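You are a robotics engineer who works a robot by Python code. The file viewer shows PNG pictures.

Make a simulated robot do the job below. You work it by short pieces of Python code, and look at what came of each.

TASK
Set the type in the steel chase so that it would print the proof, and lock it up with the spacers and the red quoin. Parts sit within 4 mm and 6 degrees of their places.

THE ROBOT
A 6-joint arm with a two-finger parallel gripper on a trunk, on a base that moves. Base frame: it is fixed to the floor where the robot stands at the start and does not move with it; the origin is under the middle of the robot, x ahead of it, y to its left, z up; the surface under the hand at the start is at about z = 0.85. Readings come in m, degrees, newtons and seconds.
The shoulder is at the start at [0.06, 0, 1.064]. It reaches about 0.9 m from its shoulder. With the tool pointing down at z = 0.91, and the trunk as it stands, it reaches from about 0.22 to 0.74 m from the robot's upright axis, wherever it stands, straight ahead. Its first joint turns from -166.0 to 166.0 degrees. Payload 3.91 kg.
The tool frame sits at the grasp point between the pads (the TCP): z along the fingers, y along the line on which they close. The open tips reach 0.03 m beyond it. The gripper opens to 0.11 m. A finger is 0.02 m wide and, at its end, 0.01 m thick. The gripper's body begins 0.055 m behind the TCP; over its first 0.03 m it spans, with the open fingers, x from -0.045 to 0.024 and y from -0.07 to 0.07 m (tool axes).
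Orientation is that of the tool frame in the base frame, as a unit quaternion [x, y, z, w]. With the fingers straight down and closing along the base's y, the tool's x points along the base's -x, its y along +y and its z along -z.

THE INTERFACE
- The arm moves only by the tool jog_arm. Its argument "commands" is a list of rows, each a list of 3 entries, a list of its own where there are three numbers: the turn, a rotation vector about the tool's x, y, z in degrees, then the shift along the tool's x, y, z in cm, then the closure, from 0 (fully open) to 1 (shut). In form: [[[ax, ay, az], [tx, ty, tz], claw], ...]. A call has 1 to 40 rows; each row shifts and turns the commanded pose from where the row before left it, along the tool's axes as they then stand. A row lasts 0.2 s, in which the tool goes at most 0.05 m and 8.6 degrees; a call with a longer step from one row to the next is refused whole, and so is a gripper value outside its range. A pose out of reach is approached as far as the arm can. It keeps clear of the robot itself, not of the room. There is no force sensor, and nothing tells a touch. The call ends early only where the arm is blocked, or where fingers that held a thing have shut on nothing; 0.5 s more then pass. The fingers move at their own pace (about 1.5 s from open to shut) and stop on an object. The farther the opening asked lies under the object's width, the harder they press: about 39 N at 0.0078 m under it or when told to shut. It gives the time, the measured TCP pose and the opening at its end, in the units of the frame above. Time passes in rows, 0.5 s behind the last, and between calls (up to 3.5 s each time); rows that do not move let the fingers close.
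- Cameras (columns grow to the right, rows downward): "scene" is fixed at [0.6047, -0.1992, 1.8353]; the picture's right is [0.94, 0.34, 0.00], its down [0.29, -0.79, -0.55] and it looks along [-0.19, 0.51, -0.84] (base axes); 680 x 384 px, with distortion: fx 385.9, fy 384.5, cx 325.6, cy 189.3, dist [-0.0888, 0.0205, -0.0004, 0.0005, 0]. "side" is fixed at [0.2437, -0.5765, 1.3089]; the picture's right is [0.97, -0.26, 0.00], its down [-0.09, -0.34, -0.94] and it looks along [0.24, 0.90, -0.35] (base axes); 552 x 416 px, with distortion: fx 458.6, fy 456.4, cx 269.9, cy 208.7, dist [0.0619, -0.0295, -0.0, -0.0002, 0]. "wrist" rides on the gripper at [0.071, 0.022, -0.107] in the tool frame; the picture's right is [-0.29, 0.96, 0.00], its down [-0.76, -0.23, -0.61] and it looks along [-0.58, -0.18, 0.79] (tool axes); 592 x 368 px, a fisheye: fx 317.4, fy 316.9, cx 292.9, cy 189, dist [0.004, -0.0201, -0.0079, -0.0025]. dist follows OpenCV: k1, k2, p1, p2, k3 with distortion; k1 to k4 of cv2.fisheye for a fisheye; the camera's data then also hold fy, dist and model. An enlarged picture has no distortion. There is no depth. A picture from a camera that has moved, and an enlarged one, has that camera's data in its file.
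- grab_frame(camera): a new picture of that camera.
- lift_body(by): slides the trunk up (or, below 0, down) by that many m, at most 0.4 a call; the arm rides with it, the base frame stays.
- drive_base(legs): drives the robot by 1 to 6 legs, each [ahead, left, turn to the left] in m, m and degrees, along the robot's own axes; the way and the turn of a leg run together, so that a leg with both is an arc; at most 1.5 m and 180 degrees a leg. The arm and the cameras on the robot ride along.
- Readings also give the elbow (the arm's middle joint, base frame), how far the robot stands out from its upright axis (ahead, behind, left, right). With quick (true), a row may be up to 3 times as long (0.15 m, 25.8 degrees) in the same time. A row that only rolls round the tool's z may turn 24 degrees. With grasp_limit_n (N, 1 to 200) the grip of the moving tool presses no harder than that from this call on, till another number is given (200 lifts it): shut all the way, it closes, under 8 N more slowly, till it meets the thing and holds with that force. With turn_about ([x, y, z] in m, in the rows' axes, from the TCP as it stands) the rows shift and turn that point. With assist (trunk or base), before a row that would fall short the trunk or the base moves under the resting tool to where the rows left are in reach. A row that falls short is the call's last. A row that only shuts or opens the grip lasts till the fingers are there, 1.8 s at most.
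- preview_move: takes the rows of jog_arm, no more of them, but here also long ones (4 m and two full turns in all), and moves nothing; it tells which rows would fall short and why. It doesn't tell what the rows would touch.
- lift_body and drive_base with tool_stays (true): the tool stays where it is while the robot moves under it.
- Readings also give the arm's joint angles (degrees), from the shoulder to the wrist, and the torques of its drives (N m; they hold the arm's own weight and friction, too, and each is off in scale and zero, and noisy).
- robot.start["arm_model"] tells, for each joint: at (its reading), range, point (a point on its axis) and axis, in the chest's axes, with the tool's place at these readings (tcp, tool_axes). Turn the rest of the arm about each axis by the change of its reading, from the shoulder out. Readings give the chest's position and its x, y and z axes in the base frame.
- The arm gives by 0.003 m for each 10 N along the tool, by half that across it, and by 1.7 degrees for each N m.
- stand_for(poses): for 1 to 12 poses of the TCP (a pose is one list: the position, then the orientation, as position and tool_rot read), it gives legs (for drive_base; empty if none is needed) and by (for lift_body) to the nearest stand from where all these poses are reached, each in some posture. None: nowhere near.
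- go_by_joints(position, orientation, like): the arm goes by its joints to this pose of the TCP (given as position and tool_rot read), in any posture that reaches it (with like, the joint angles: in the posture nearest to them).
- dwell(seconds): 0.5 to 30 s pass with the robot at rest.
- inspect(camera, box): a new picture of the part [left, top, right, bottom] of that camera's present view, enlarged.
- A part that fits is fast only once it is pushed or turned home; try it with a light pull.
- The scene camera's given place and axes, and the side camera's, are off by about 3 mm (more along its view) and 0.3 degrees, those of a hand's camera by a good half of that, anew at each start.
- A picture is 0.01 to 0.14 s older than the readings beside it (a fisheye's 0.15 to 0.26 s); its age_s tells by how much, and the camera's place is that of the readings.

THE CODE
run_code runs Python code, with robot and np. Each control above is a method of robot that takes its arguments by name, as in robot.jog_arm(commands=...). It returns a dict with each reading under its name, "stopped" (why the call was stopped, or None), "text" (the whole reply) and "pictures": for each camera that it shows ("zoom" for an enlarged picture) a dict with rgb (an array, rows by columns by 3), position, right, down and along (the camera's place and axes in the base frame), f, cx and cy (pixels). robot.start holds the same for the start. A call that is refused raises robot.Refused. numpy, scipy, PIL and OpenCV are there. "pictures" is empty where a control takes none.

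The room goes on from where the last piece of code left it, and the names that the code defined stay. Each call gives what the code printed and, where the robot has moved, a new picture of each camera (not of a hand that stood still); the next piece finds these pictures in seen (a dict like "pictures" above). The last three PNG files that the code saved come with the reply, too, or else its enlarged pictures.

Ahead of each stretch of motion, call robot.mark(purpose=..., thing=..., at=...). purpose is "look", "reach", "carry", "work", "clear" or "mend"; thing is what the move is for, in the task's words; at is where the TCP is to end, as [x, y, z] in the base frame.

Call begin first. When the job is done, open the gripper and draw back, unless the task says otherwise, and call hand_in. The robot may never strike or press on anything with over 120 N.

Request:
begin()

```text
The code runs in /workdir/runs/start0.
clock: 0.0
position: [0.3974, 0.0142, 1.0947]
tool_rot: [0.001, 1.0, 0.0, 0.0]
gripper_width: 0.1099
joint angles: [-2.4, 8.8, 0.0, 98.6, 0.0, 72.7, 2.4]
joint torques: [-0.26, -11.24, 1.05, -6.09, 0.0, 0.05, 0.0]
elbow: [0.0869, -0.0012, 1.4292]
trunk travel left (down, up): [-0.504, 0.086]
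robot x, y, heading: [0.0017, 0.0017, 0.1]
stands out: [0.443, 0.296, 0.296, 0.296]
chest position: [0.0006, 0.0004, 1.0638]
chest axes: [[1.0, 0.0, -0.0003], [0.0, 1.0, -0.0005], [0.0003, 0.0005, 1.0]]
at 0 s; pictures: scene, wrist, side
```

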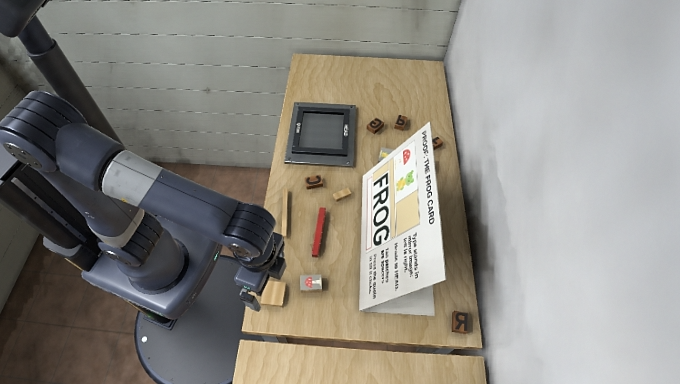

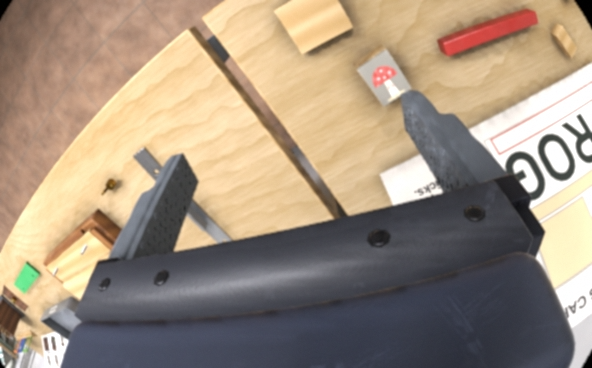

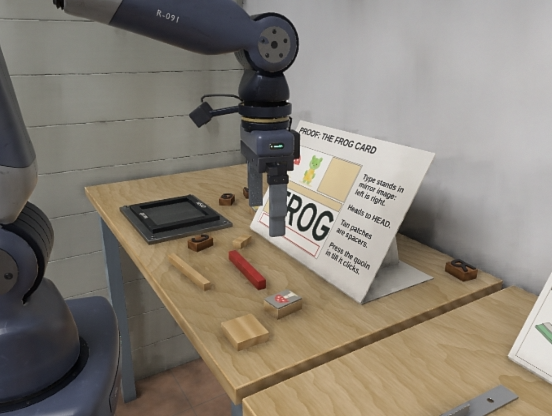

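```python
print(robot.start.keys())
print(robot.start['arm_model'])
for k,v in robot.start['pictures'].items():
    print(k,{a:b for a,b in v.items() if a!='rgb'})
from PIL import Image
def zoom(cam,box,name=None):
    r=robot.inspect(camera=cam,box=box)
    p=r['pictures']['zoom']
    print(p['rgb'].shape,{a:b for a,b in p.items() if a!='rgb'})
    if name: Image.fromarray(p['rgb']).save(name)
    return p
z1=zoom('scene',[340,110,480,320],'z1.png')
z2=zoom('scene',[275,90,375,180],'z2.png')
z3=zoom('side',[240,110,450,310],'z3.png')
```

```text
dict_keys(['stopped', 'text', 'clock', 'position', 'tool_rot', 'gripper_width', 'joint angles', 'joint torques', 'elbow', 'trunk travel left (down, up)', 'robot x, y, heading', 'stands out', 'chest position', 'chest axes', 'pictures', 'arm_model'])
{'at': [-2.36, 8.77, 0.0, 98.57, -0.01, 72.67, 2.37], 'range': [[-164.0, 164.0], [-84.0, 118.0], [0.0, 0.0], [2.0, 152.0], [-164.0, 164.0], [-115.0, 115.0], [-172.0, 172.0]], 'point': [[0.0597, -0.0004, -0.1655], [0.0597, -0.0005, 0.0002], [0.0763, 0.0001, 0.1081], [0.0854, 0.0004, 0.3645], [0.179, 0.0043, 0.3039], [0.3969, 0.0133, 0.2358], [0.397, 0.0133, 0.1658]], 'axis': [[0.0003, 0.0005, -1.0], [-0.0412, 0.9991, 0.0005], [0.0, 0.0, 0.0], [-0.0412, 0.9991, 0.0005], [0.9538, 0.0395, -0.2977], [-0.0413, 0.9991, 0.0004], [0.0002, 0.0004, -1.0]], 'slides': [False, False, False, False, False, False, False], 'tcp': [0.397, 0.0134, 0.0308], 'tool_axes': [[-1.0, 0.0001, -0.0002], [0.0001, 1.0, 0.0004], [0.0002, 0.0004, -1.0]]}
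scene {'position': array([ 0.6047, -0.1992,  1.8353]), 'right': array([0.9396, 0.3424, 0.    ]), 'down': array([ 0.2868, -0.787 , -0.5462]), 'along': array([-0.187 ,  0.5132, -0.8377]), 'f': 385.9, 'cx': 325.6, 'cy': 189.3, 'fy': 384.5, 'dist': array([-0.0888,  0.0205, -0.0004,  0.0005,  0.    ]), 'model': 'radial', 'age_s': 0.052}
wrist {'position': array([0.3272, 0.0354, 1.2017]), 'right': array([ 0.291 ,  0.9567, -0.0013]), 'down': array([ 0.76  , -0.2303,  0.6077]), 'along': array([ 0.5812, -0.1778, -0.7942]), 'f': 317.4, 'cx': 292.9, 'cy': 189.0, 'fy': 316.9, 'dist': array([ 0.004 , -0.0201, -0.0079, -0.0025]), 'model': 'fisheye', 'age_s': 0.21}
side {'position': array([ 0.2437, -0.5765,  1.3089]), 'right': array([ 0.9654, -0.2608,  0.    ]), 'down': array([-0.0911, -0.3374, -0.937 ]), 'along': array([ 0.2444,  0.9045, -0.3495]), 'f': 458.6, 'cx': 269.9, 'cy': 208.7, 'fy': 456.4, 'dist': array([ 0.0619, -0.0295, -0.    , -0.0002,  0.    ]), 'model': 'radial', 'age_s': 0.032}
(385, 680, 3) {'position': array([ 0.6047, -0.1992,  1.8353]), 'right': array([0.9396, 0.3424, 0.    ]), 'down': array([ 0.2868, -0.787 , -0.5462]), 'along': array([-0.187 ,  0.5132, -0.8377]), 'f': 689.5, 'cx': 185.8, 'cy': 144.6, 'age_s': 0.052}
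(385, 680, 3) {'position': array([ 0.6047, -0.1992,  1.8353]), 'right': array([0.9396, 0.3424, 0.    ]), 'down': array([ 0.2868, -0.787 , -0.5462]), 'along': array([-0.187 ,  0.5132, -0.8377]), 'f': 1631.7, 'cx': 342.6, 'cy': 424.3, 'age_s': 0.052}
(417, 552, 3) {'position': array([ 0.2437, -0.5765,  1.3089]), 'right': array([ 0.9654, -0.2608,  0.    ]), 'down': array([-0.0911, -0.3374, -0.937 ]), 'along': array([ 0.2444,  0.9045, -0.3495]), 'f': 955.3, 'cx': 121.0, 'cy': 205.8, 'age_s': 0.032}
at 0 s; pictures: z1.png, z2.png, z3.png
```

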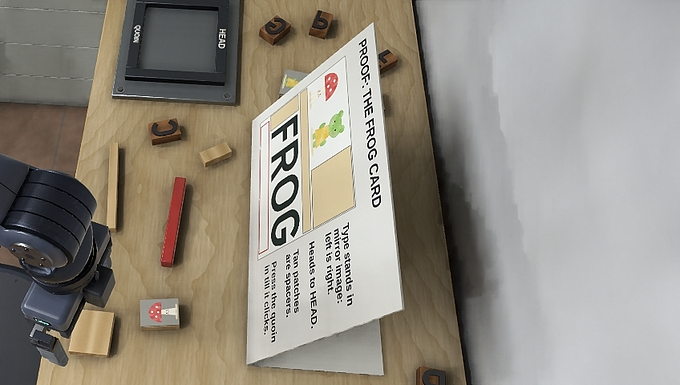

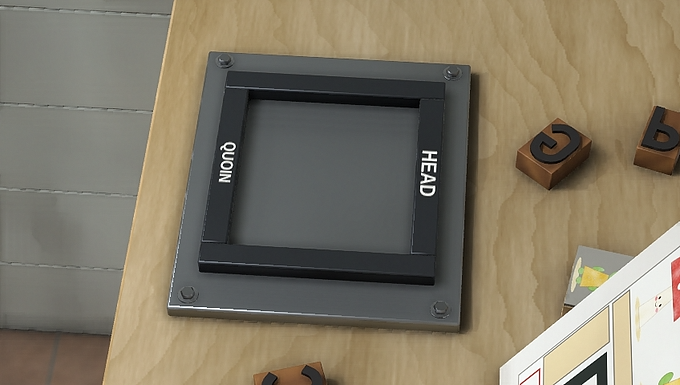

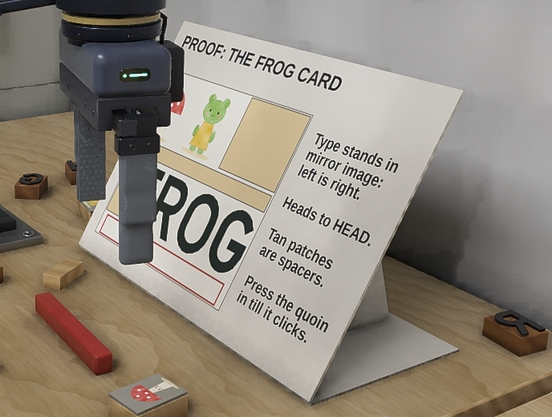

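```python
import cv2
def zoom(cam,box,name=None):
    r=robot.inspect(camera=cam,box=box)
    p=r['pictures']['zoom']
    if name: Image.fromarray(p['rgb']).save(name)
    return p
def proj(p,P):
    P=np.asarray(P,float); d=P-p['position']
    x=d@p['right']; y=d@p['down']; z=d@p['along']
    fy=p.get('fy',p['f']); m=p.get('model',None)
    if m=='fisheye':
        r=np.hypot(x,y); th=np.arctan2(r,z); k=p['dist']
        td=th*(1+k[0]*th**2+k[1]*th**4+k[2]*th**6+k[3]*th**8)
        a=td*x/np.maximum(r,1e-9); b=td*y/np.maximum(r,1e-9)
    else:
        a=x/z;b=y/z
        if m=='radial':
            k1,k2,p1,p2,k3=p['dist']; r2=a*a+b*b; s=1+k1*r2+k2*r2**2+k3*r2**3
            a,b=a*s+2*p1*a*b+p2*(r2+2*a*a), b*s+p1*(r2+2*b*b)+2*p2*a*b
    return np.stack([p['cx']+p['f']*a,p['cy']+fy*b],-1)
def ray(p,u,v):
    fy=p.get('fy',p['f']); m=p.get('model',None)
    K=np.array([[p['f'],0,p['cx']],[0,fy,p['cy']],[0,0,1.]])
    pt=np.array([[[u,v]]],float)
    if m=='fisheye': a,b=cv2.fisheye.undistortPoints(pt,K,np.array(p['dist'],float))[0,0]
    elif m=='radial': a,b=cv2.undistortPoints(pt,K,np.array(p['dist'],float))[0,0]
    else: a=(u-p['cx'])/p['f']; b=(v-p['cy'])/fy
    d=a*p['right']+b*p['down']+p['along']
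    return d/np.linalg.norm(d)
def onz(p,u,v,z):
    d=ray(p,u,v); return p['position']+d*(z-p['position'][2])/d[2]
def tri(*obs):
    A=np.zeros((3,3));b=np.zeros(3)
    for p,u,v in obs:
        d=ray(p,u,v);M=np.eye(3)-np.outer(d,d);A+=M;b+=M@p['position']
    X=np.linalg.solve(A,b)
    res=[np.linalg.norm(np.cross(X-p['position'],ray(p,u,v))) for p,u,v in obs]
    return X,np.round(res,4)
np.set_printoptions(precision=4,suppress=True)
za=zoom('scene',[355,140,440,200],'za.png')
zb=zoom('scene',[350,190,440,260],'zb.png')
zc=zoom('scene',[355,105,455,165],'zc.png')
```

```text
at 0 s; pictures: za.png, zb.png, zc.png
```

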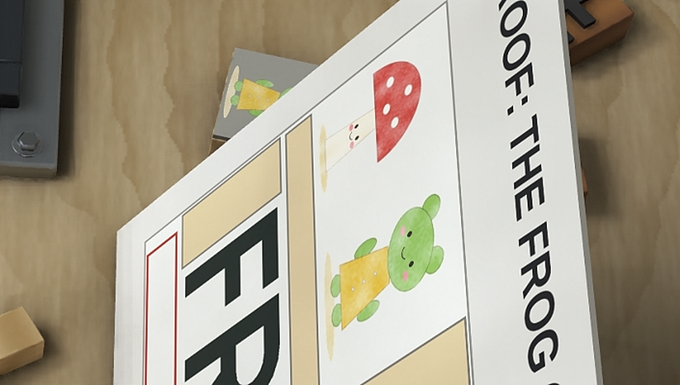

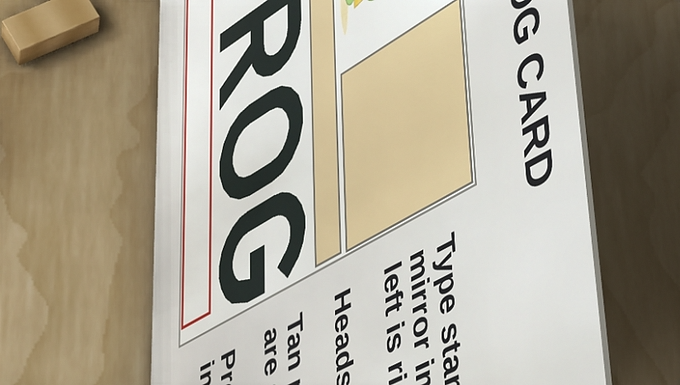

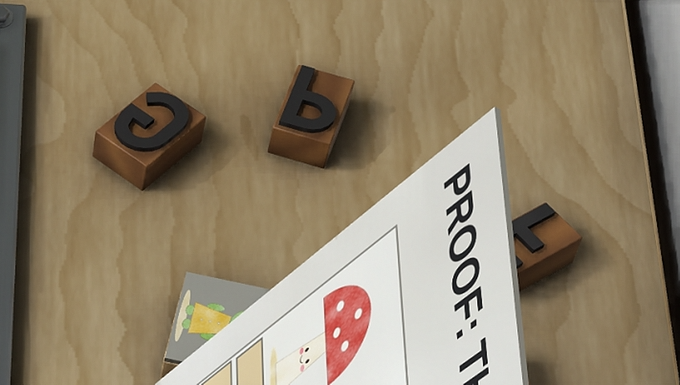

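```python
zd=zoom('scene',[270,165,365,225],'za.png')
ze=zoom('scene',[245,255,345,315],'zb.png')
zf=zoom('scene',[400,285,500,345],'zc.png')
```

```text
at 0 s; pictures: za.png, zb.png, zc.png
```

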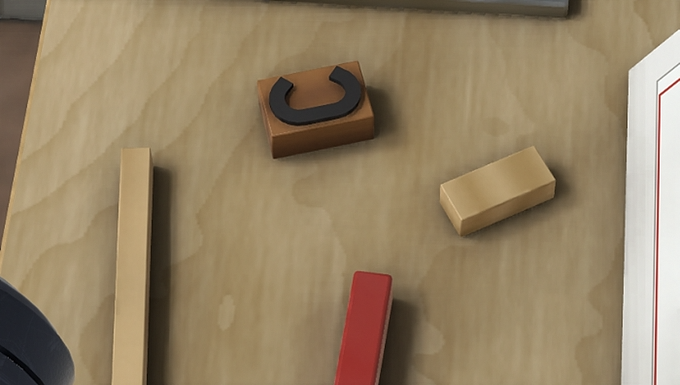

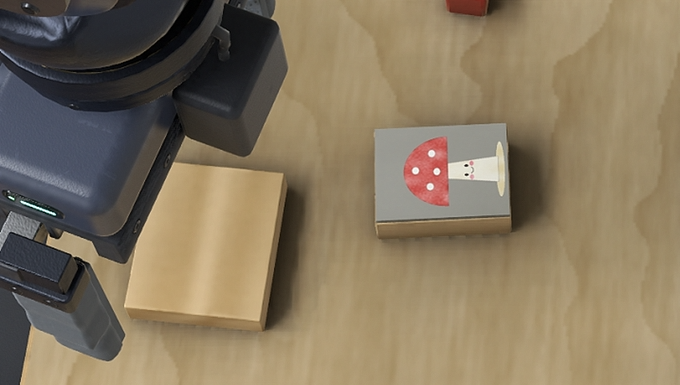

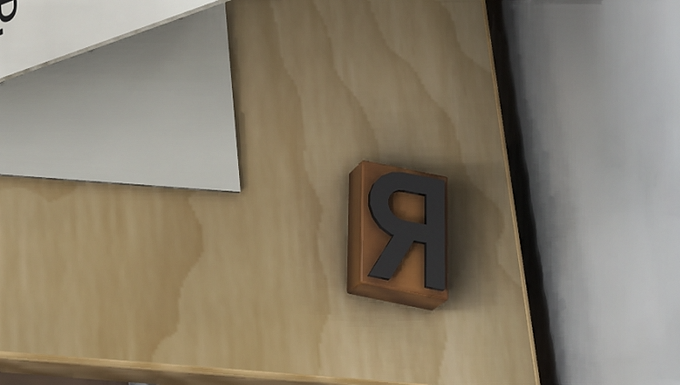

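```python
sa=zoom('side',[112,180,242,260],'za.png')
sb=zoom('side',[160,215,280,305],'zb.png')
sc=zoom('side',[210,275,310,355],'zc.png')
```

```text
at 0 s; pictures: za.png, zb.png, zc.png
```

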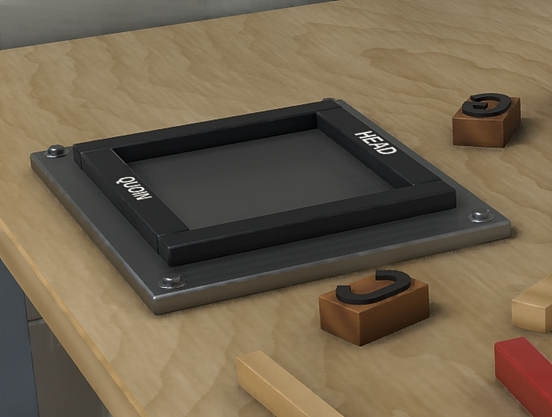

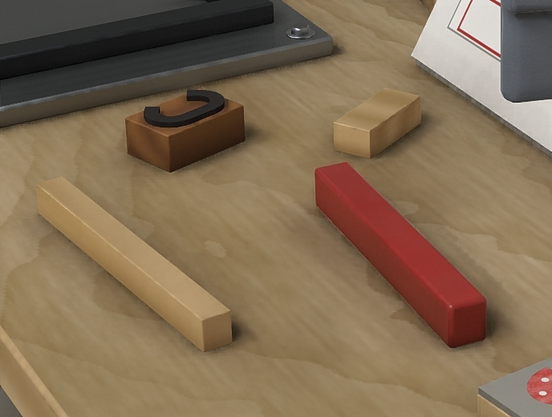

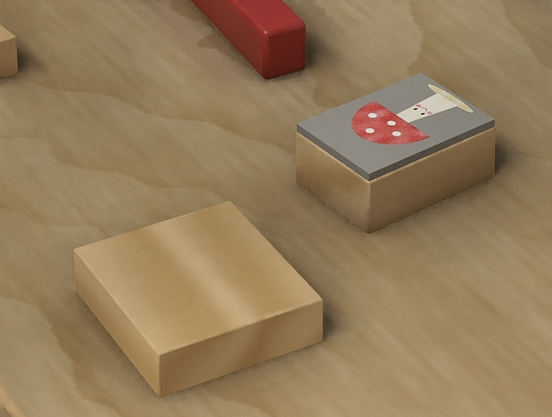

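```python
def T(n,*o):
    X,r=tri(*o); print(n,X,r); return X
T('plate NL top',(z2,168,307),(sa,155,298))
T('plate NR top',(z2,460,323),(sa,511,222))
T('plate FL top',(z2,209,52),(sa,30,154))
T('bolt NL',(z2,187,293),(sa,170,277))
T('bolt NR',(z2,441,309),(sa,481,212))
T('bolt FL',(z2,224,60),(sa,56,148))
T('frame NL top',(z2,198,261),(sa,168,247))
T('frame NR top',(z2,434,277),(sa,456,190))
T('in FR top',(z2,420,98),(sa,317,111))
T('in FL top',(z2,249,88),(sa,112,148))
T('mush a',(ze,376,220),(sc,369,174))
T('mush b',(ze,510,215),(sc,495,120))
T('mush c',(ze,506,123),(sc,421,73))
T('mush d',(ze,374,129),(sc,297,124))
T('mush a bot',(ze,378,238),(sc,369,233))
T('mush b bot',(ze,511,233),(sc,494,175))
T('big a',(ze,125,307),(sc,159,355))
T('big b',(ze,261,321),(sc,322,299))
T('big c',(ze,283,173),(sc,231,201))
T('big b bot',(ze,264,331),(sc,322,341))
T('small a',(zd,461,219),(sb,369,130))
T('small a bot',(zd,463,236),(sb,369,159))
T('small b',(zd,555,180),(sb,421,96))
T('small d',(zd,441,184),(sb,333,122))
T('long a',(zd,121,149),(sb,37,183))
T('long b',(zd,150,148),(sb,63,177))
T('C a',(zd,272,136),(sb,168,138))
T('C a bot',(zd,274,158),(sb,169,172))
T('C b',(zd,374,116),(sb,244,106))
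T('card TL',(z1,374,22),(z3,184,21))
T('card TR',(z1,402,309),(z3,462,89))
T('card BR',(z1,247,364),(z3,311,404))
T('card BL',(z1,252,122),(z3,79,243))
T('card foot',(z1,384,375),(z3,459,350))
```

```text
plate NL top [0.227  0.4537 0.8579] [0.0004 0.0004]
plate NR top [0.4378 0.515  0.8567] [0.0001 0.0001]
plate FL top [0.1524 0.7127 0.8574] [0.0006 0.0006]
bolt NL [0.2365 0.4674 0.8633] [0.0011 0.0011]
bolt NR [0.4209 0.518  0.8636] [0.0007 0.0007]
bolt FL [0.17   0.7032 0.8632] [0.0009 0.0009]
frame NL top [0.2363 0.4922 0.8716] [0.0005 0.0005]
frame NR top [0.4087 0.5384 0.8716] [0.0001 0.0001]
in FR top [0.3407 0.7086 0.8723] [0.0001 0.0001]
in FL top [0.2056 0.673  0.8708] [0.0001 0.0001]
mush a [0.4348 0.0797 0.8699] [0.0004 0.0004]
mush b [0.4857 0.1003 0.8702] [0.0005 0.0005]
mush c [0.4704 0.1366 0.8704] [0.0004 0.0004]
mush d [0.4195 0.1153 0.8703] [0.0004 0.0004]
mush a bot [0.4347 0.0793 0.8474] [0.0006 0.0006]
mush b bot [0.4859 0.1001 0.8483] [0.0004 0.0004]
big a [0.3511 0.0143 0.8617] [0.0001 0.0001]
big b [0.4051 0.0278 0.8621] [0.0001 0.0001]
big c [0.3896 0.0871 0.8626] [0.0005 0.0005]
big b bot [0.405  0.028  0.8466] [0.0003 0.0003]
small a [0.4298 0.3743 0.8634] [0. 0.]
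small a bot [0.4303 0.3761 0.8463] [0.0005 0.0005]
small b [0.4644 0.4096 0.8631] [0.0003 0.0003]
small d [0.4145 0.3896 0.8628] [0.0001 0.0001]
long a [0.2659 0.3562 0.8634] [0.0004 0.0004]
long b [0.2783 0.362  0.8623] [0.0003 0.0003]
C a [0.3311 0.3859 0.8657] [0.0002 0.0002]
C a bot [0.331  0.386  0.8469] [0.0006 0.0006]
C b [0.3728 0.4124 0.8667] [0.0001 0.0001]
card TL [0.6222 0.5289 1.1134] [0.0006 0.0006]
card TR [0.7355 0.1223 1.1164] [0.0001 0.0001]
card BR [0.5944 0.0851 0.8503] [0.002 0.002]
card BL [0.4773 0.4849 0.8549] [0.0004 0.0004]
card foot [0.7785 0.1369 0.8494] [0.0012 0.0012]
at 0 s; pictures: none, as the robot has not moved
```

```python
def rect(p,O,ex,ey,w,h,res):
    # image with origin O at top-left, ex right, ey down
    xs=(np.arange(int(w/res))+.5)*res; ys=(np.arange(int(h/res))+.5)*res
    X,Y=np.meshgrid(xs,ys)
    P=np.asarray(O)+X[...,None]*np.asarray(ex)+Y[...,None]*np.asarray(ey)
    uv=proj(p,P).astype(np.float32)
    return cv2.remap(p['rgb'],uv[...,0],uv[...,1],cv2.INTER_CUBIC,borderValue=0)
TL=np.array([0.6222,0.5289,1.1134]);TR=np.array([0.7355,0.1223,1.1164]);BL=np.array([0.4773,0.4849,0.8549])
ex=(TR-TL);ex/=np.linalg.norm(ex);ey=BL-TL;ey-=ex*(ey@ex);ey/=np.linalg.norm(ey)
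a=rect(za,TL,ex,ey,0.28,0.3,0.0004);b=rect(zb,TL,ex,ey,0.28,0.3,0.0004)
m=(a.sum(2)==0); m=cv2.dilate(m.astype(np.uint8),np.ones((7,7)))>0; a[m]=b[m]
Image.fromarray(a).save('za.png')
full=robot.grab_frame(camera='scene')['pictures']['scene']
th=np.radians(15.5);U=np.array([np.cos(th),np.sin(th),0]);V=np.array([-np.sin(th),np.cos(th),0]);Z=np.array([0,0,1.])
tiles=[]
for y0 in range(45,340,45):
    for x0 in range(235,480,80):
        tiles.append(zoom('scene',[x0,y0,x0+112,min(y0+63,384)]))
def mosaic(tiles,O,ex,ey,w,h,res):
    out=None;best=None
    xs=(np.arange(int(w/res))+.5)*res; ys=(np.arange(int(h/res))+.5)*res
    X,Y=np.meshgrid(xs,ys)
    P=np.asarray(O)+X[...,None]*np.asarray(ex)+Y[...,None]*np.asarray(ey)
    for p in tiles:
        uv=proj(p,P).astype(np.float32);H,W=p['rgb'].shape[:2]
        s=np.minimum(np.minimum(uv[...,0],W-uv[...,0]),np.minimum(uv[...,1],H-uv[...,1]))
        if s.max()<0: continue
        im=cv2.remap(p['rgb'],uv[...,0],uv[...,1],cv2.INTER_CUBIC,borderValue=0)
        if out is None: out=im;best=s
        else:
            m=s>best;out[m]=im[m];best=np.maximum(best,s)
    return out
# up = +U, right = -V
im=mosaic(tiles,0.95*U+0.85*V+0.868*Z,-V,-U,1.05,0.68,0.001)
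Image.fromarray(im).save('zb.png')
```

```text
at 0 s; pictures: za.png, zb.png
```

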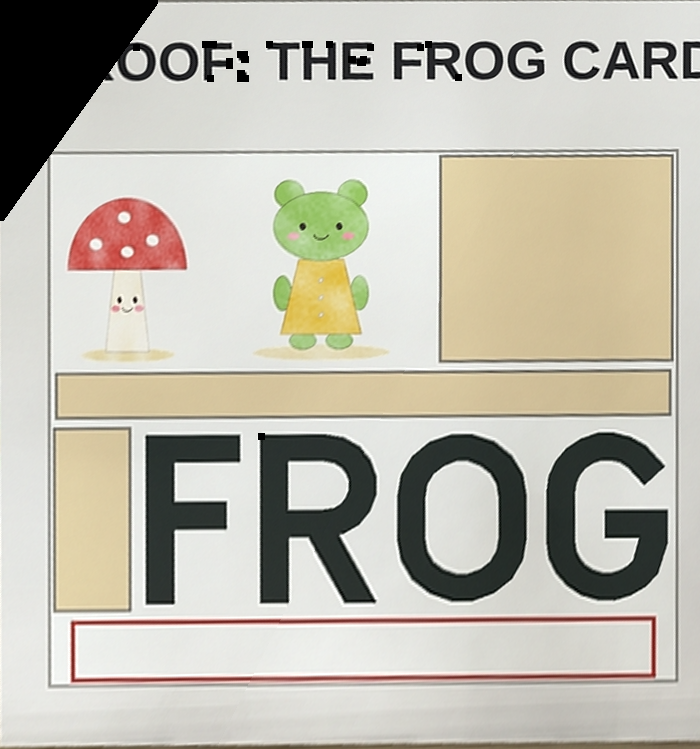

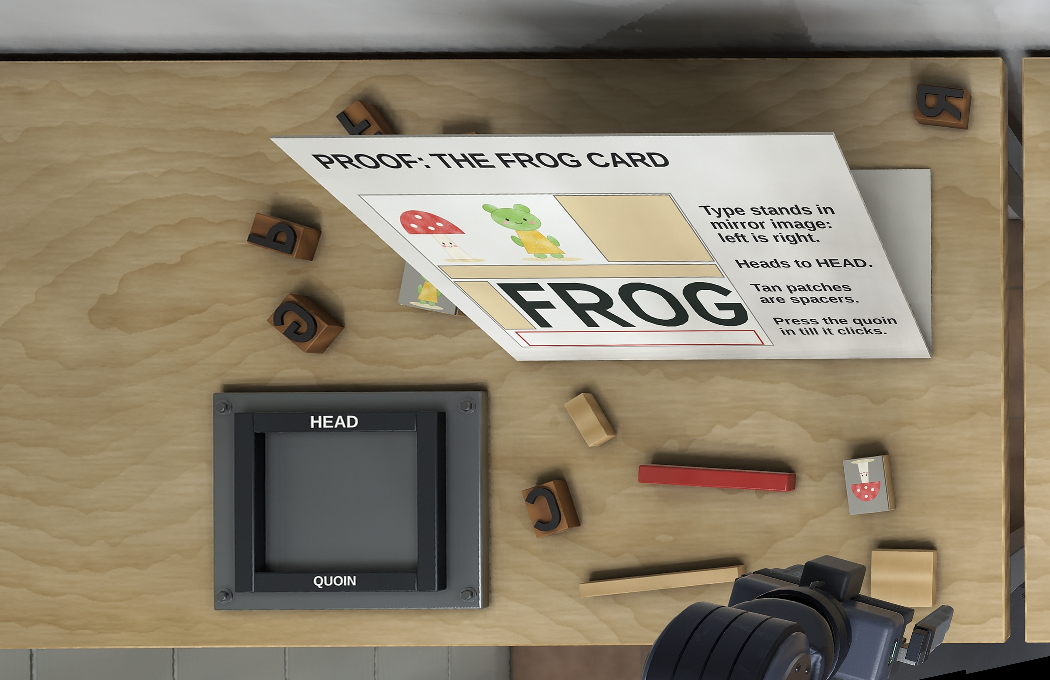

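```python
r1=zoom('scene',[60,180,330,384],'za.png')
r2=zoom('side',[0,190,300,416],'zb.png')
r3=zoom('side',[130,0,400,245],'zc.png')
def uvz(P):
    P=np.asarray(P); return np.stack([P@U,P@V,P[...,2]],-1)
def W(u,v,z): return u*U+v*V+z*Z
```

```text
at 0 s; pictures: za.png, zb.png, zc.png
```

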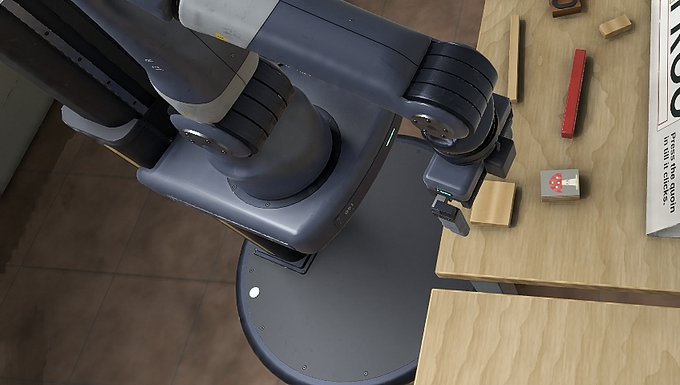

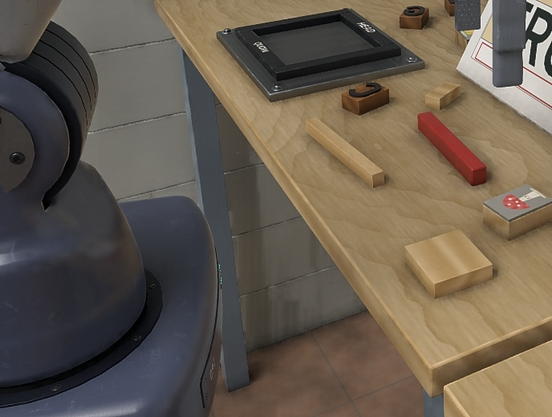

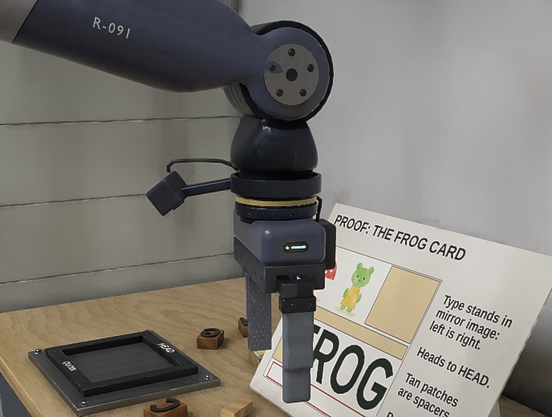

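```python
side=robot.grab_frame(camera='side')['pictures']['side']
def TT(n,*o):
    X,r=tri(*o); print(n,'xyz',X,'uvz',uvz(X),r); return X
TT('table near corner',(r1,436,273),(r2,430,365))
TT('table2 corner',(r1,432,289),(r2,445,385))
TT('table far-left',(full,294,54),(side,85,187))
for n,(u,v) in dict(backL=(443,61),backR=(482,347)).items(): print(n,uvz(onz(full,u,v,0.847)))
print('leg foot',uvz(onz(r2,238,388,0)))
for z in (0.8,0.6,0.4): print('leg near',uvz(onz(r1,471,285,z)),uvz(onz(r1,500,288,z)))
TT('housing led',(r1,390,137),(r2,219,277))
TT('housing port',(r1,345,213),(r2,212,372))
for u,v in [(305,250),(140,175),(395,112),(370,170)]: print(onz(r1,u,v,0.885))
for n,P in dict(TL=TL,TR=TR,BL=BL,BR=[0.5944,0.0851,0.8503],foot=[0.7785,0.1369,0.8494]).items(): print(n,uvz(np.array(P)))
s1=zoom('side',[350,215,510,325],'za.png')
s2=zoom('side',[225,140,315,245],'zb.png')
s3=zoom('side',[200,165,290,235],'zc.png')
```

```text
table near corner xyz [ 0.3328 -0.0636  0.8472] uvz [ 0.3037 -0.1502  0.8472] [0.001 0.001]
table2 corner xyz [ 0.3385 -0.085   0.8465] uvz [ 0.3034 -0.1723  0.8465] [0.0005 0.0005]
table far-left xyz [0.0371 0.9809 0.8437] uvz [0.2979 0.9353 0.8437] [0.0018 0.0018]
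backL [0.8977 0.9379 0.847 ]
backR [ 0.9001 -0.1457  0.847 ]
leg foot [0.337  0.8591 0.    ]
leg near [ 0.3474 -0.1536  0.8   ] [ 0.3897 -0.1544  0.8   ]
leg near [ 0.3122 -0.115   0.6   ] [ 0.3627 -0.1159  0.6   ]
leg near [ 0.277  -0.0764  0.4   ] [ 0.3357 -0.0774  0.4   ]
housing led xyz [0.1738 0.0938 0.8461] uvz [0.1925 0.044  0.8461] [0.0003 0.0003]
housing port xyz [ 0.1735 -0.035   0.8535] uvz [ 0.1578 -0.0801  0.8535] [0.0003 0.0003]
[ 0.163  -0.1032  0.885 ]
[-0.1197 -0.0936  0.885 ]
[0.1782 0.121  0.885 ]
[0.1889 0.0268 0.885 ]
TL [0.7409 0.3434 1.1134]
TR [ 0.7414 -0.0787  1.1164]
BL [0.5895 0.3397 0.8549]
BR [ 0.5955 -0.0768  0.8503]
foot [ 0.7868 -0.0761  0.8494]
at 0 s; pictures: za.png, zb.png, zc.png
```

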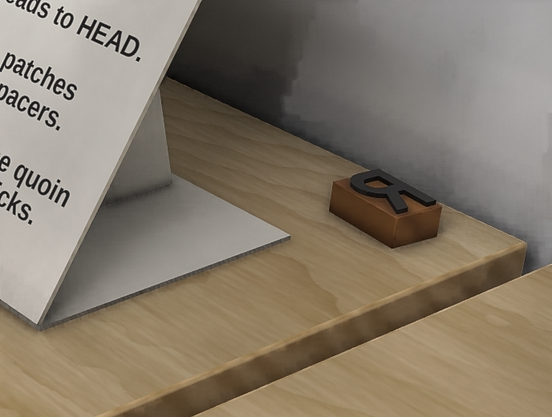

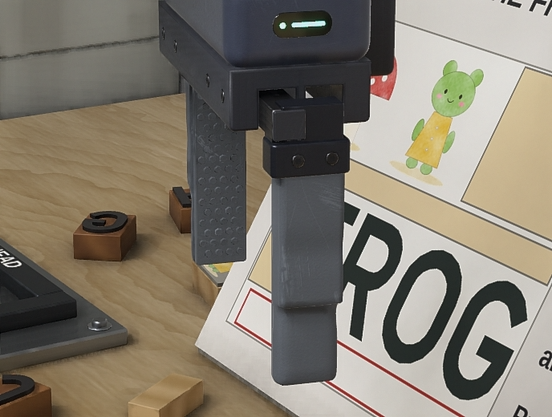

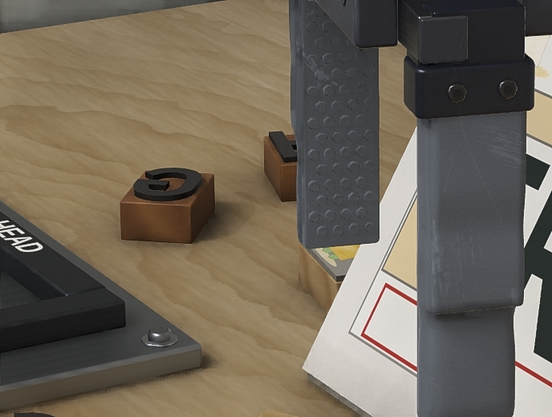

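```python
from scipy.optimize import least_squares
from scipy.ndimage import map_coordinates, gaussian_filter
from scipy.spatial.transform import Rotation as Rot
ZT=0.847
def corners(b):
    # b: u,v,yaw(deg, head direction from U toward V),L(along head),Wd,z0,z1
    u,v,yaw,L,Wd,z0,z1=b; a=np.radians(yaw); h=np.cos(a)*U+np.sin(a)*V; l=np.cross(Z,h); c=u*U+v*V
    return np.array([c+sx*L/2*h+sy*Wd/2*l+z*Z for z in (z1,z0) for sx,sy in ((1,1),(1,-1),(-1,-1),(-1,1))])
def vis_edges(b,p,inner=False,top_only=False):
    C=corners(b);cen=C.mean(0);E=[(i,(i+1)%4) for i in range(4)]
    if top_only: return E
    for i in range(4):
        j=(i+1)%4;m=(C[i]+C[j])/2;n=m-cen;n[2]=0
        s=n@(p['position']-m)
        if (s>0)!=inner:
            E+=[(i+4,j+4)]
            if not inner: E+=[(i,i+4),(j,j+4)]
    return list(dict.fromkeys(E))
def zoom_at(cam,P,size=None,base=None):
    base=base or {'scene':full,'side':side}[cam]
    H,Wd=base['rgb'].shape[:2]; size=size or Wd/6
    u,v=proj(base,P);w=size/2;h=w*H/Wd
    u=np.clip(u,w,Wd-w);v=np.clip(v,h,H-h)
    return zoom(cam,[int(round(u-w)),int(round(v-h)),int(round(u+w)),int(round(v+h))])
def edge_pts(p,A,B,rad,n=14,thr=2.0):
    if '_g' not in p: p['_g']=gaussian_filter(np.sqrt(p['rgb'].astype(float))*16,(1,1,0))
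    g=p['_g'];H,Wd=g.shape[:2];out=[]
    for t in np.linspace(0.12,0.88,n):
        q=proj(p,A+(B-A)*t);q2=proj(p,A+(B-A)*(t+.01));d=q2-q;d/=np.linalg.norm(d);nr=np.array([-d[1],d[0]])
        if not(rad+3<q[0]<Wd-rad-3 and rad+3<q[1]<H-rad-3): continue
        s=np.arange(-rad-1,rad+1.01,.25);pr=0
        for o in (-1.5,0,1.5):
            pts=q+s[:,None]*nr+o*d
            pr=pr+np.stack([map_coordinates(g[...,c],[pts[:,1],pts[:,0]],order=1) for c in range(3)],1)/3
        gr=np.linalg.norm(pr[8:]-pr[:-8],axis=1)/2;ss=s[4:-4]
        k=np.argmax(gr*(1-0.3*(ss/rad)**2))
        if gr[k]>thr and 0<k<len(ss)-1: out.append((t,q+ss[k]*nr,nr))
    return out
def fitbox(b,pics,free,inner=False,rads=(6,4,3),top_only=False,skip=()):
    b=np.array(b,float);free=list(free)
    for rad in rads:
        obs=[];C=corners(b)
        for ip,p in enumerate(pics):
            for i,j in vis_edges(b,p,inner,top_only):
                if (i,j) in skip or (ip,i,j) in skip: continue
                n=int(np.clip(np.linalg.norm(proj(p,C[i])-proj(p,C[j]))/6,3,25))
                e=edge_pts(p,C[i],C[j],rad,n)
                if e: obs.append((p,i,j,np.array([x[0] for x in e]),np.array([x[1] for x in e]),np.array([x[2] for x in e])))
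        def f(x):
            bb=b.copy();bb[free]=x;C=corners(bb)
            return np.concatenate([((proj(p,C[i]+(C[j]-C[i])*t[:,None])-q)*nr).sum(1) for p,i,j,t,q,nr in obs])
        sc=np.array([.001,.001,1,.001,.001,.001,.001])[free]
        r=least_squares(f,b[free],loss='cauchy',f_scale=0.8,x_scale=sc);b[free]=r.x
    return b,np.median(np.abs(r.fun))
def draw(p,boxes,inner=False,scale=1,col=(0,255,0)):
    im=p['rgb'].copy()
    if scale!=1: im=cv2.resize(im,None,fx=scale,fy=scale,interpolation=cv2.INTER_CUBIC)
    for b in boxes:
        C=corners(b)
        for i,j in vis_edges(b,p,inner):
            P=C[i]+(C[j]-C[i])*np.linspace(0,1,12)[:,None]
            if ((P-p['position'])@p['along']).min()<0.01: continue
            q=(proj(p,P)+.5)*scale-.5
            cv2.polylines(im,[np.round(q*16).astype(np.int32)],False,col,1,cv2.LINE_AA,4)
    return im
def crop_at(im,p,P,w=300,h=220):
    u,v=proj(p,P);M=np.float32([[1,0,w/2-round(u)],[0,1,h/2-round(v)]]);return cv2.warpAffine(im,M,(w,h))
def save(n,im): Image.fromarray(im).save(n)
parts=dict(
 mush=[0.4655,-0.0168,186,0.055,0.039,ZT,0.870],
 big=[0.3695,-0.0505,-1,0.0555,0.0615,ZT,0.8625],
 small=[0.5305,0.2625,30,0.0494,0.0216,ZT,0.8625],
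 C=[0.4435,0.3065,17,0.0494,0.035,ZT,0.8665],
 long=[0.3705,0.1915,-83.5+90,0.013,0.161,ZT,0.8625],
 quoin=[0.4725,0.1355,-3.5,0.018,0.151,ZT,0.868])
for n,(p,pts) in dict(G=(zc,[(96,134),(155,84),(206,117),(146,168)]),R=(zf,[(362,161),(449,176),(447,304),(360,285)]),P=(zc,[(273,128),(300,65),(355,81),(330,145)])).items():
    print(n,[uvz(onz(p,u,v,0.8665))[:2] for u,v in pts])
rows=[];pz={}
for n,b in parts.items():
    c=W(b[0],b[1],0.86);big=n in('long','quoin')
    pz[n]=[zoom_at('scene',c),zoom_at('side',c)]
    bb,e=fitbox(b,pz[n],range(7),rads=(9,6,4,3));parts[n]=bb;print(n,bb,round(e,2))
    rows.append(np.vstack([crop_at(draw(p,[bb]),p,c,300,340) for p in pz[n]]))
save('za.png',np.hstack(rows[:3]));save('zb.png',np.hstack(rows[3:]))
```

```text
G [array([0.5982, 0.5447]), array([0.6294, 0.5838]), array([0.657 , 0.5617]), array([0.6251, 0.5226])]
R [array([ 0.8327, -0.0636]), array([ 0.868 , -0.0669]), array([ 0.8607, -0.1183]), array([ 0.8267, -0.1136])]
P [array([0.6928, 0.5566]), array([0.7084, 0.6042]), array([0.738 , 0.5946]), array([0.7229, 0.5467])]
mush [  0.4649  -0.0165 187.4239   0.0548   0.0395   0.8465   0.8701] 0.33
big [ 0.3701 -0.0502 -0.9247  0.0561  0.0621  0.8472  0.8625] 0.35
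small [ 0.5301  0.2681 30.9143  0.0497  0.0217  0.8475  0.8627] 0.25
C [ 0.441   0.306  17.6484  0.049   0.0307  0.8466  0.8685] 0.53
long [0.3664 0.1951 6.1895 0.0139 0.1604 0.8473 0.8624] 0.25
quoin [ 0.4717  0.1376 -3.7687  0.0179  0.15    0.8486  0.8663] 0.43
at 0 s; pictures: za.png, zb.png
```

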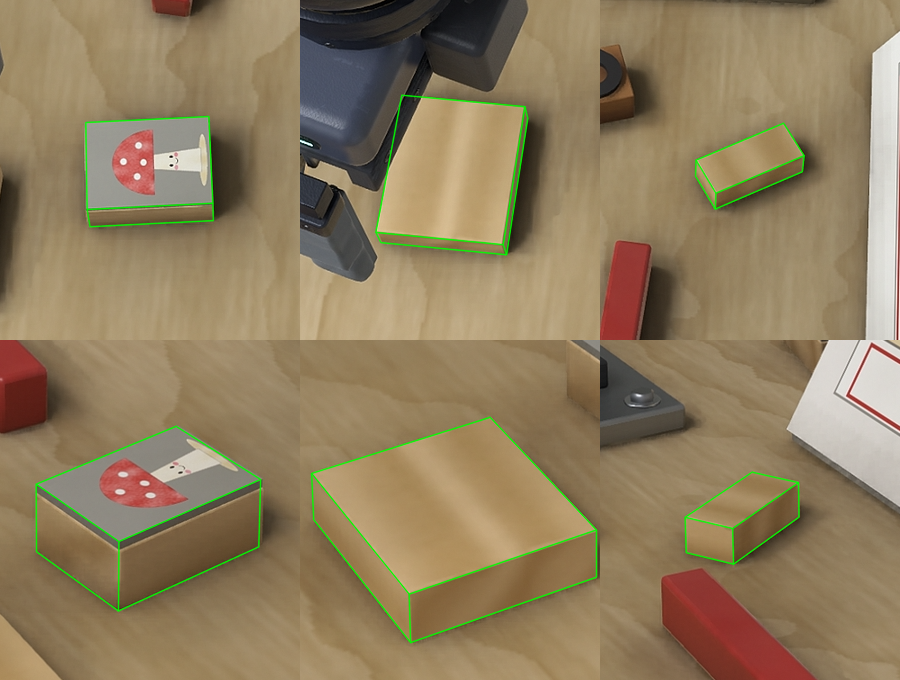

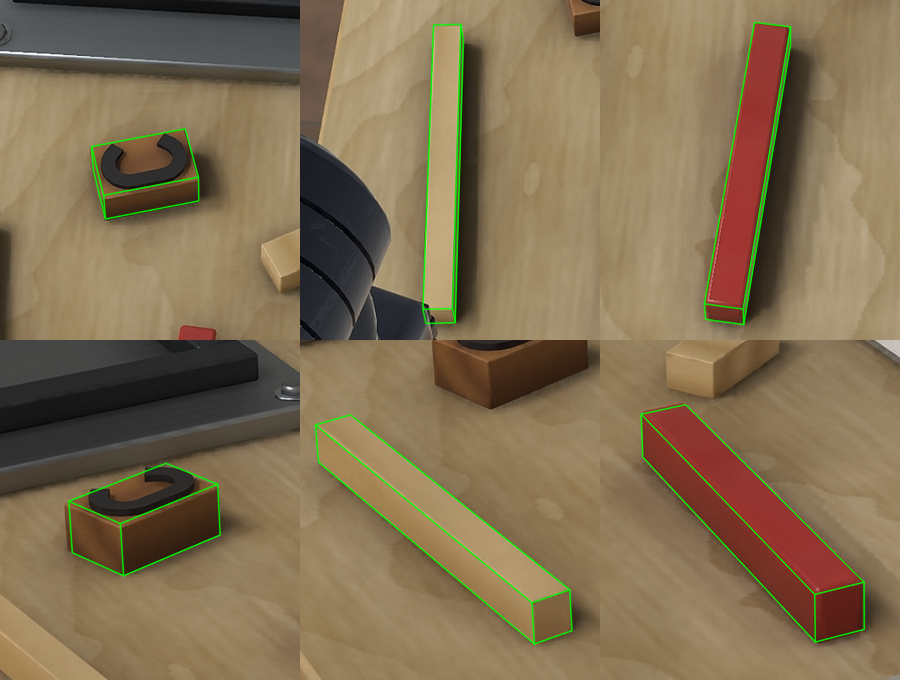

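```python
parts['G']=[0.6275,0.5532,51.0,0.0497,0.035,ZT,0.867]
parts['R']=[0.847,-0.0906,83,0.0497,0.035,ZT,0.867]
parts['P']=[0.7155,0.5755,252,0.0497,0.031,ZT,0.867]
parts['C']=[0.441,0.3075,17.5,0.0497,0.034,ZT,0.867]
rows=[]
for n in 'GRC':
    b=parts[n];c=W(b[0],b[1],0.86)
    pz[n]=[zoom_at('scene',c),zoom_at('side',c)]
    bb,e=fitbox(b,pz[n],range(7),rads=(4,3,2));parts[n]=bb;print(n,bb,round(e,2))
    rows.append(np.vstack([crop_at(draw(p,[bb]),p,c,300,240) for p in pz[n]]))
save('za.png',np.hstack(rows))
c=W(0.448,0.513,0.865)
pc=[zoom_at('scene',c),zoom_at('side',c,110)]
inn,e=fitbox([0.448,0.513,0,0.140,0.163,0.857,0.8715],pc,range(7),inner=True,rads=(5,3,2));print('inner',inn,e)
outr,e=fitbox([0.448,0.513,0,0.179,0.202,0.857,0.8715],pc,range(7),rads=(5,3,2));print('outer',outr,e)
pl,e=fitbox([0.449,0.513,0,0.219,0.27,0.847,0.857],pc,range(7),rads=(5,3,2));print('plate',pl,e)
for p,n in zip(pc,('zb.png','zc.png')):
    q=dict(p);q['rgb']=draw(p,[outr,pl]);save(n,draw(q,[inn],inner=True,scale=2,col=(255,0,0)))
```

```text
G [ 0.6271  0.5543 50.0185  0.0501  0.0359  0.847   0.8665] 0.23
R [ 0.8468 -0.0898 83.0887  0.0501  0.0347  0.8467  0.8663] 0.38
C [ 0.4403  0.3057 18.0696  0.0502  0.0334  0.8476  0.8672] 0.27
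inner [0.4474 0.5111 0.1162 0.1406 0.1623 0.8598 0.8715] 0.26224270058337973
outer [0.4477 0.5115 0.3469 0.1794 0.2022 0.8596 0.8712] 0.2591746149258185
plate [0.4482 0.5128 0.3895 0.2193 0.2671 0.8458 0.8588] 0.5194910809471461
at 0 s; pictures: za.png, zb.png, zc.png
```

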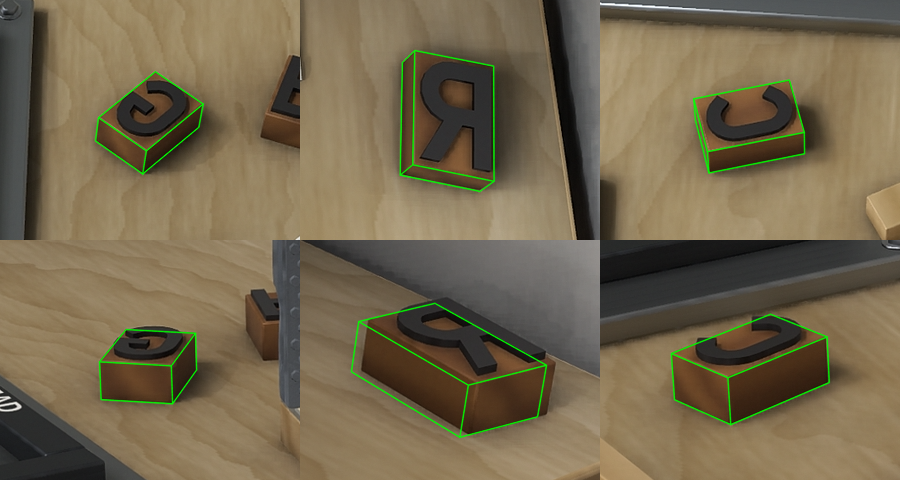

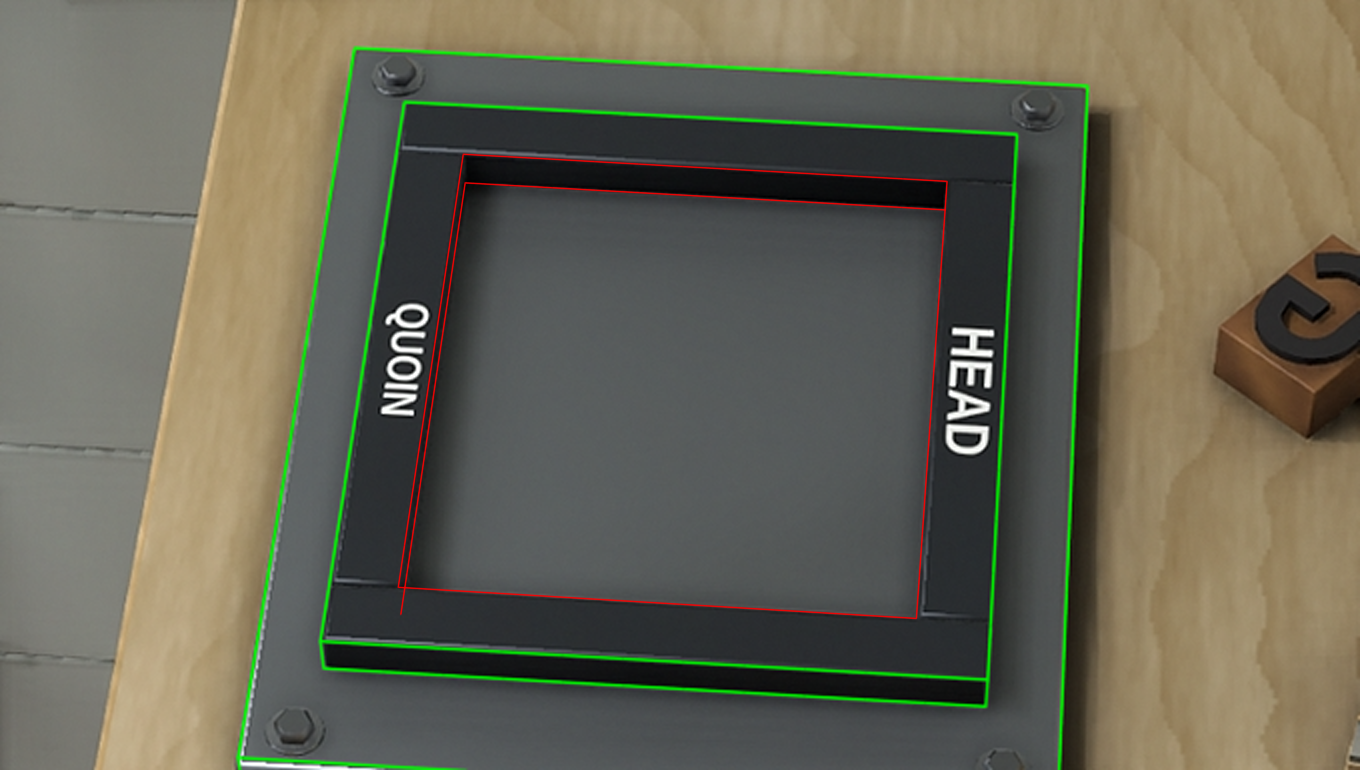

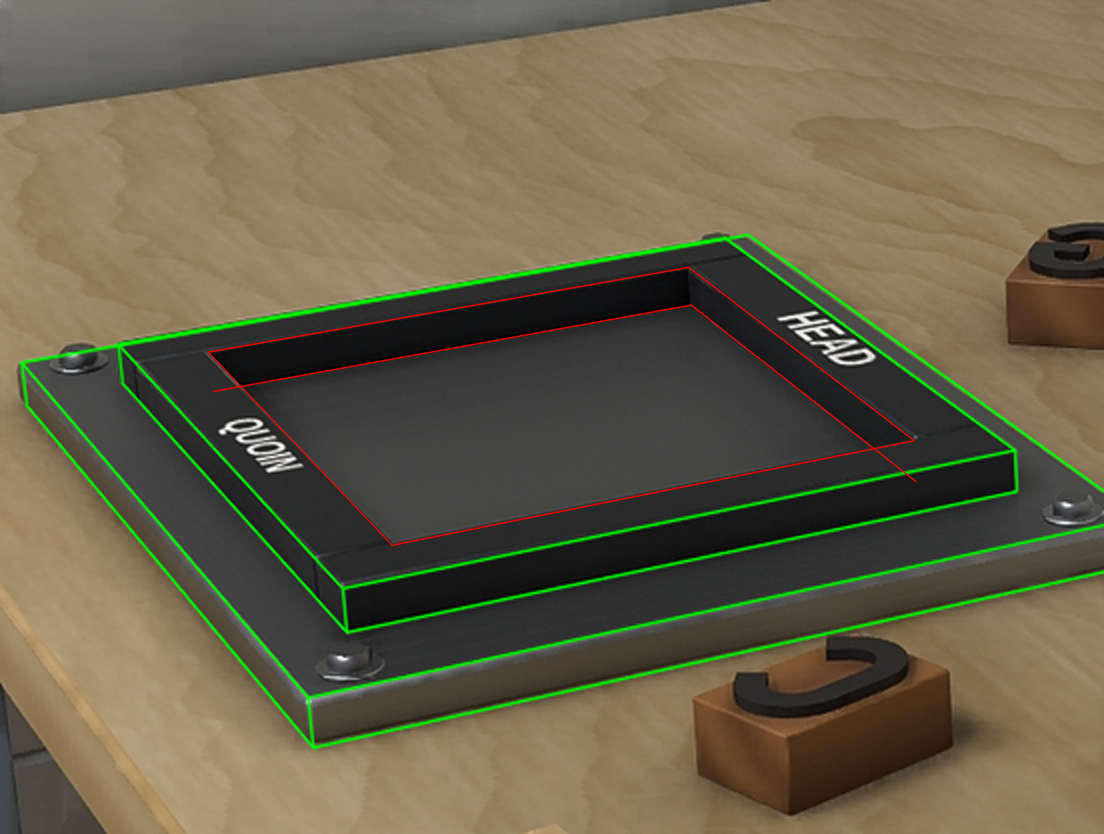

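```python
w1=zoom('wrist',[130,0,330,124],'za.png')
w2=zoom('scene',[215,310,335,384],'zb.png')
w3=zoom('side',[200,270,552,416],'zc.png')
print('card2',uvz(onz(side,509,356,0.85)),uvz(onz(side,551,381,0.85)))
```

```text
card2 [ 0.6923 -0.3011  0.85  ] [ 0.6928 -0.3631  0.85  ]
at 0 s; pictures: za.png, zb.png, zc.png
```

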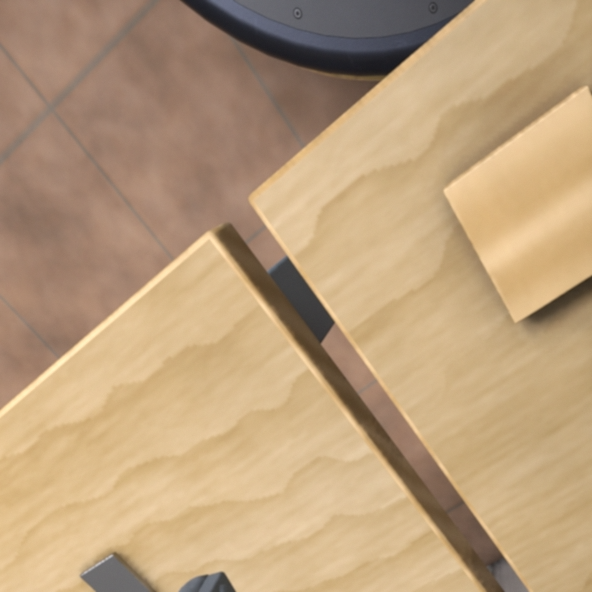

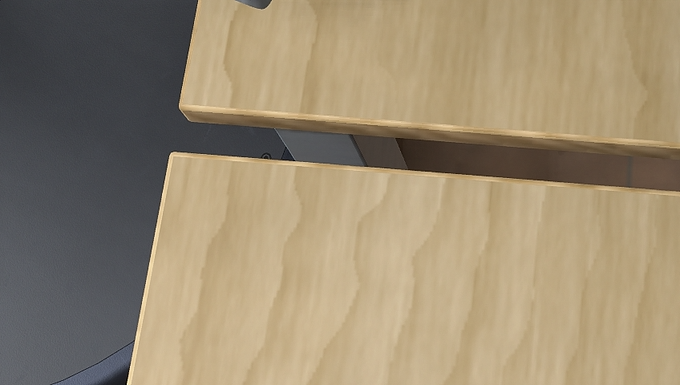

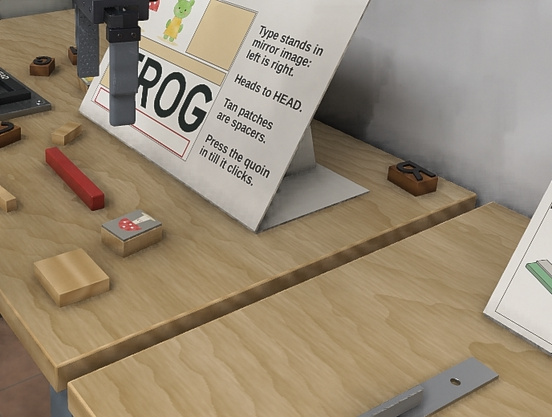

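```python
w4=zoom('scene',[400,0,520,90],'za.png')
w5=zoom('scene',[430,320,540,384],'zb.png')
w6=zoom('scene',[0,60,300,330],'zc.png')
```

```text
at 0 s; pictures: za.png, zb.png, zc.png
```

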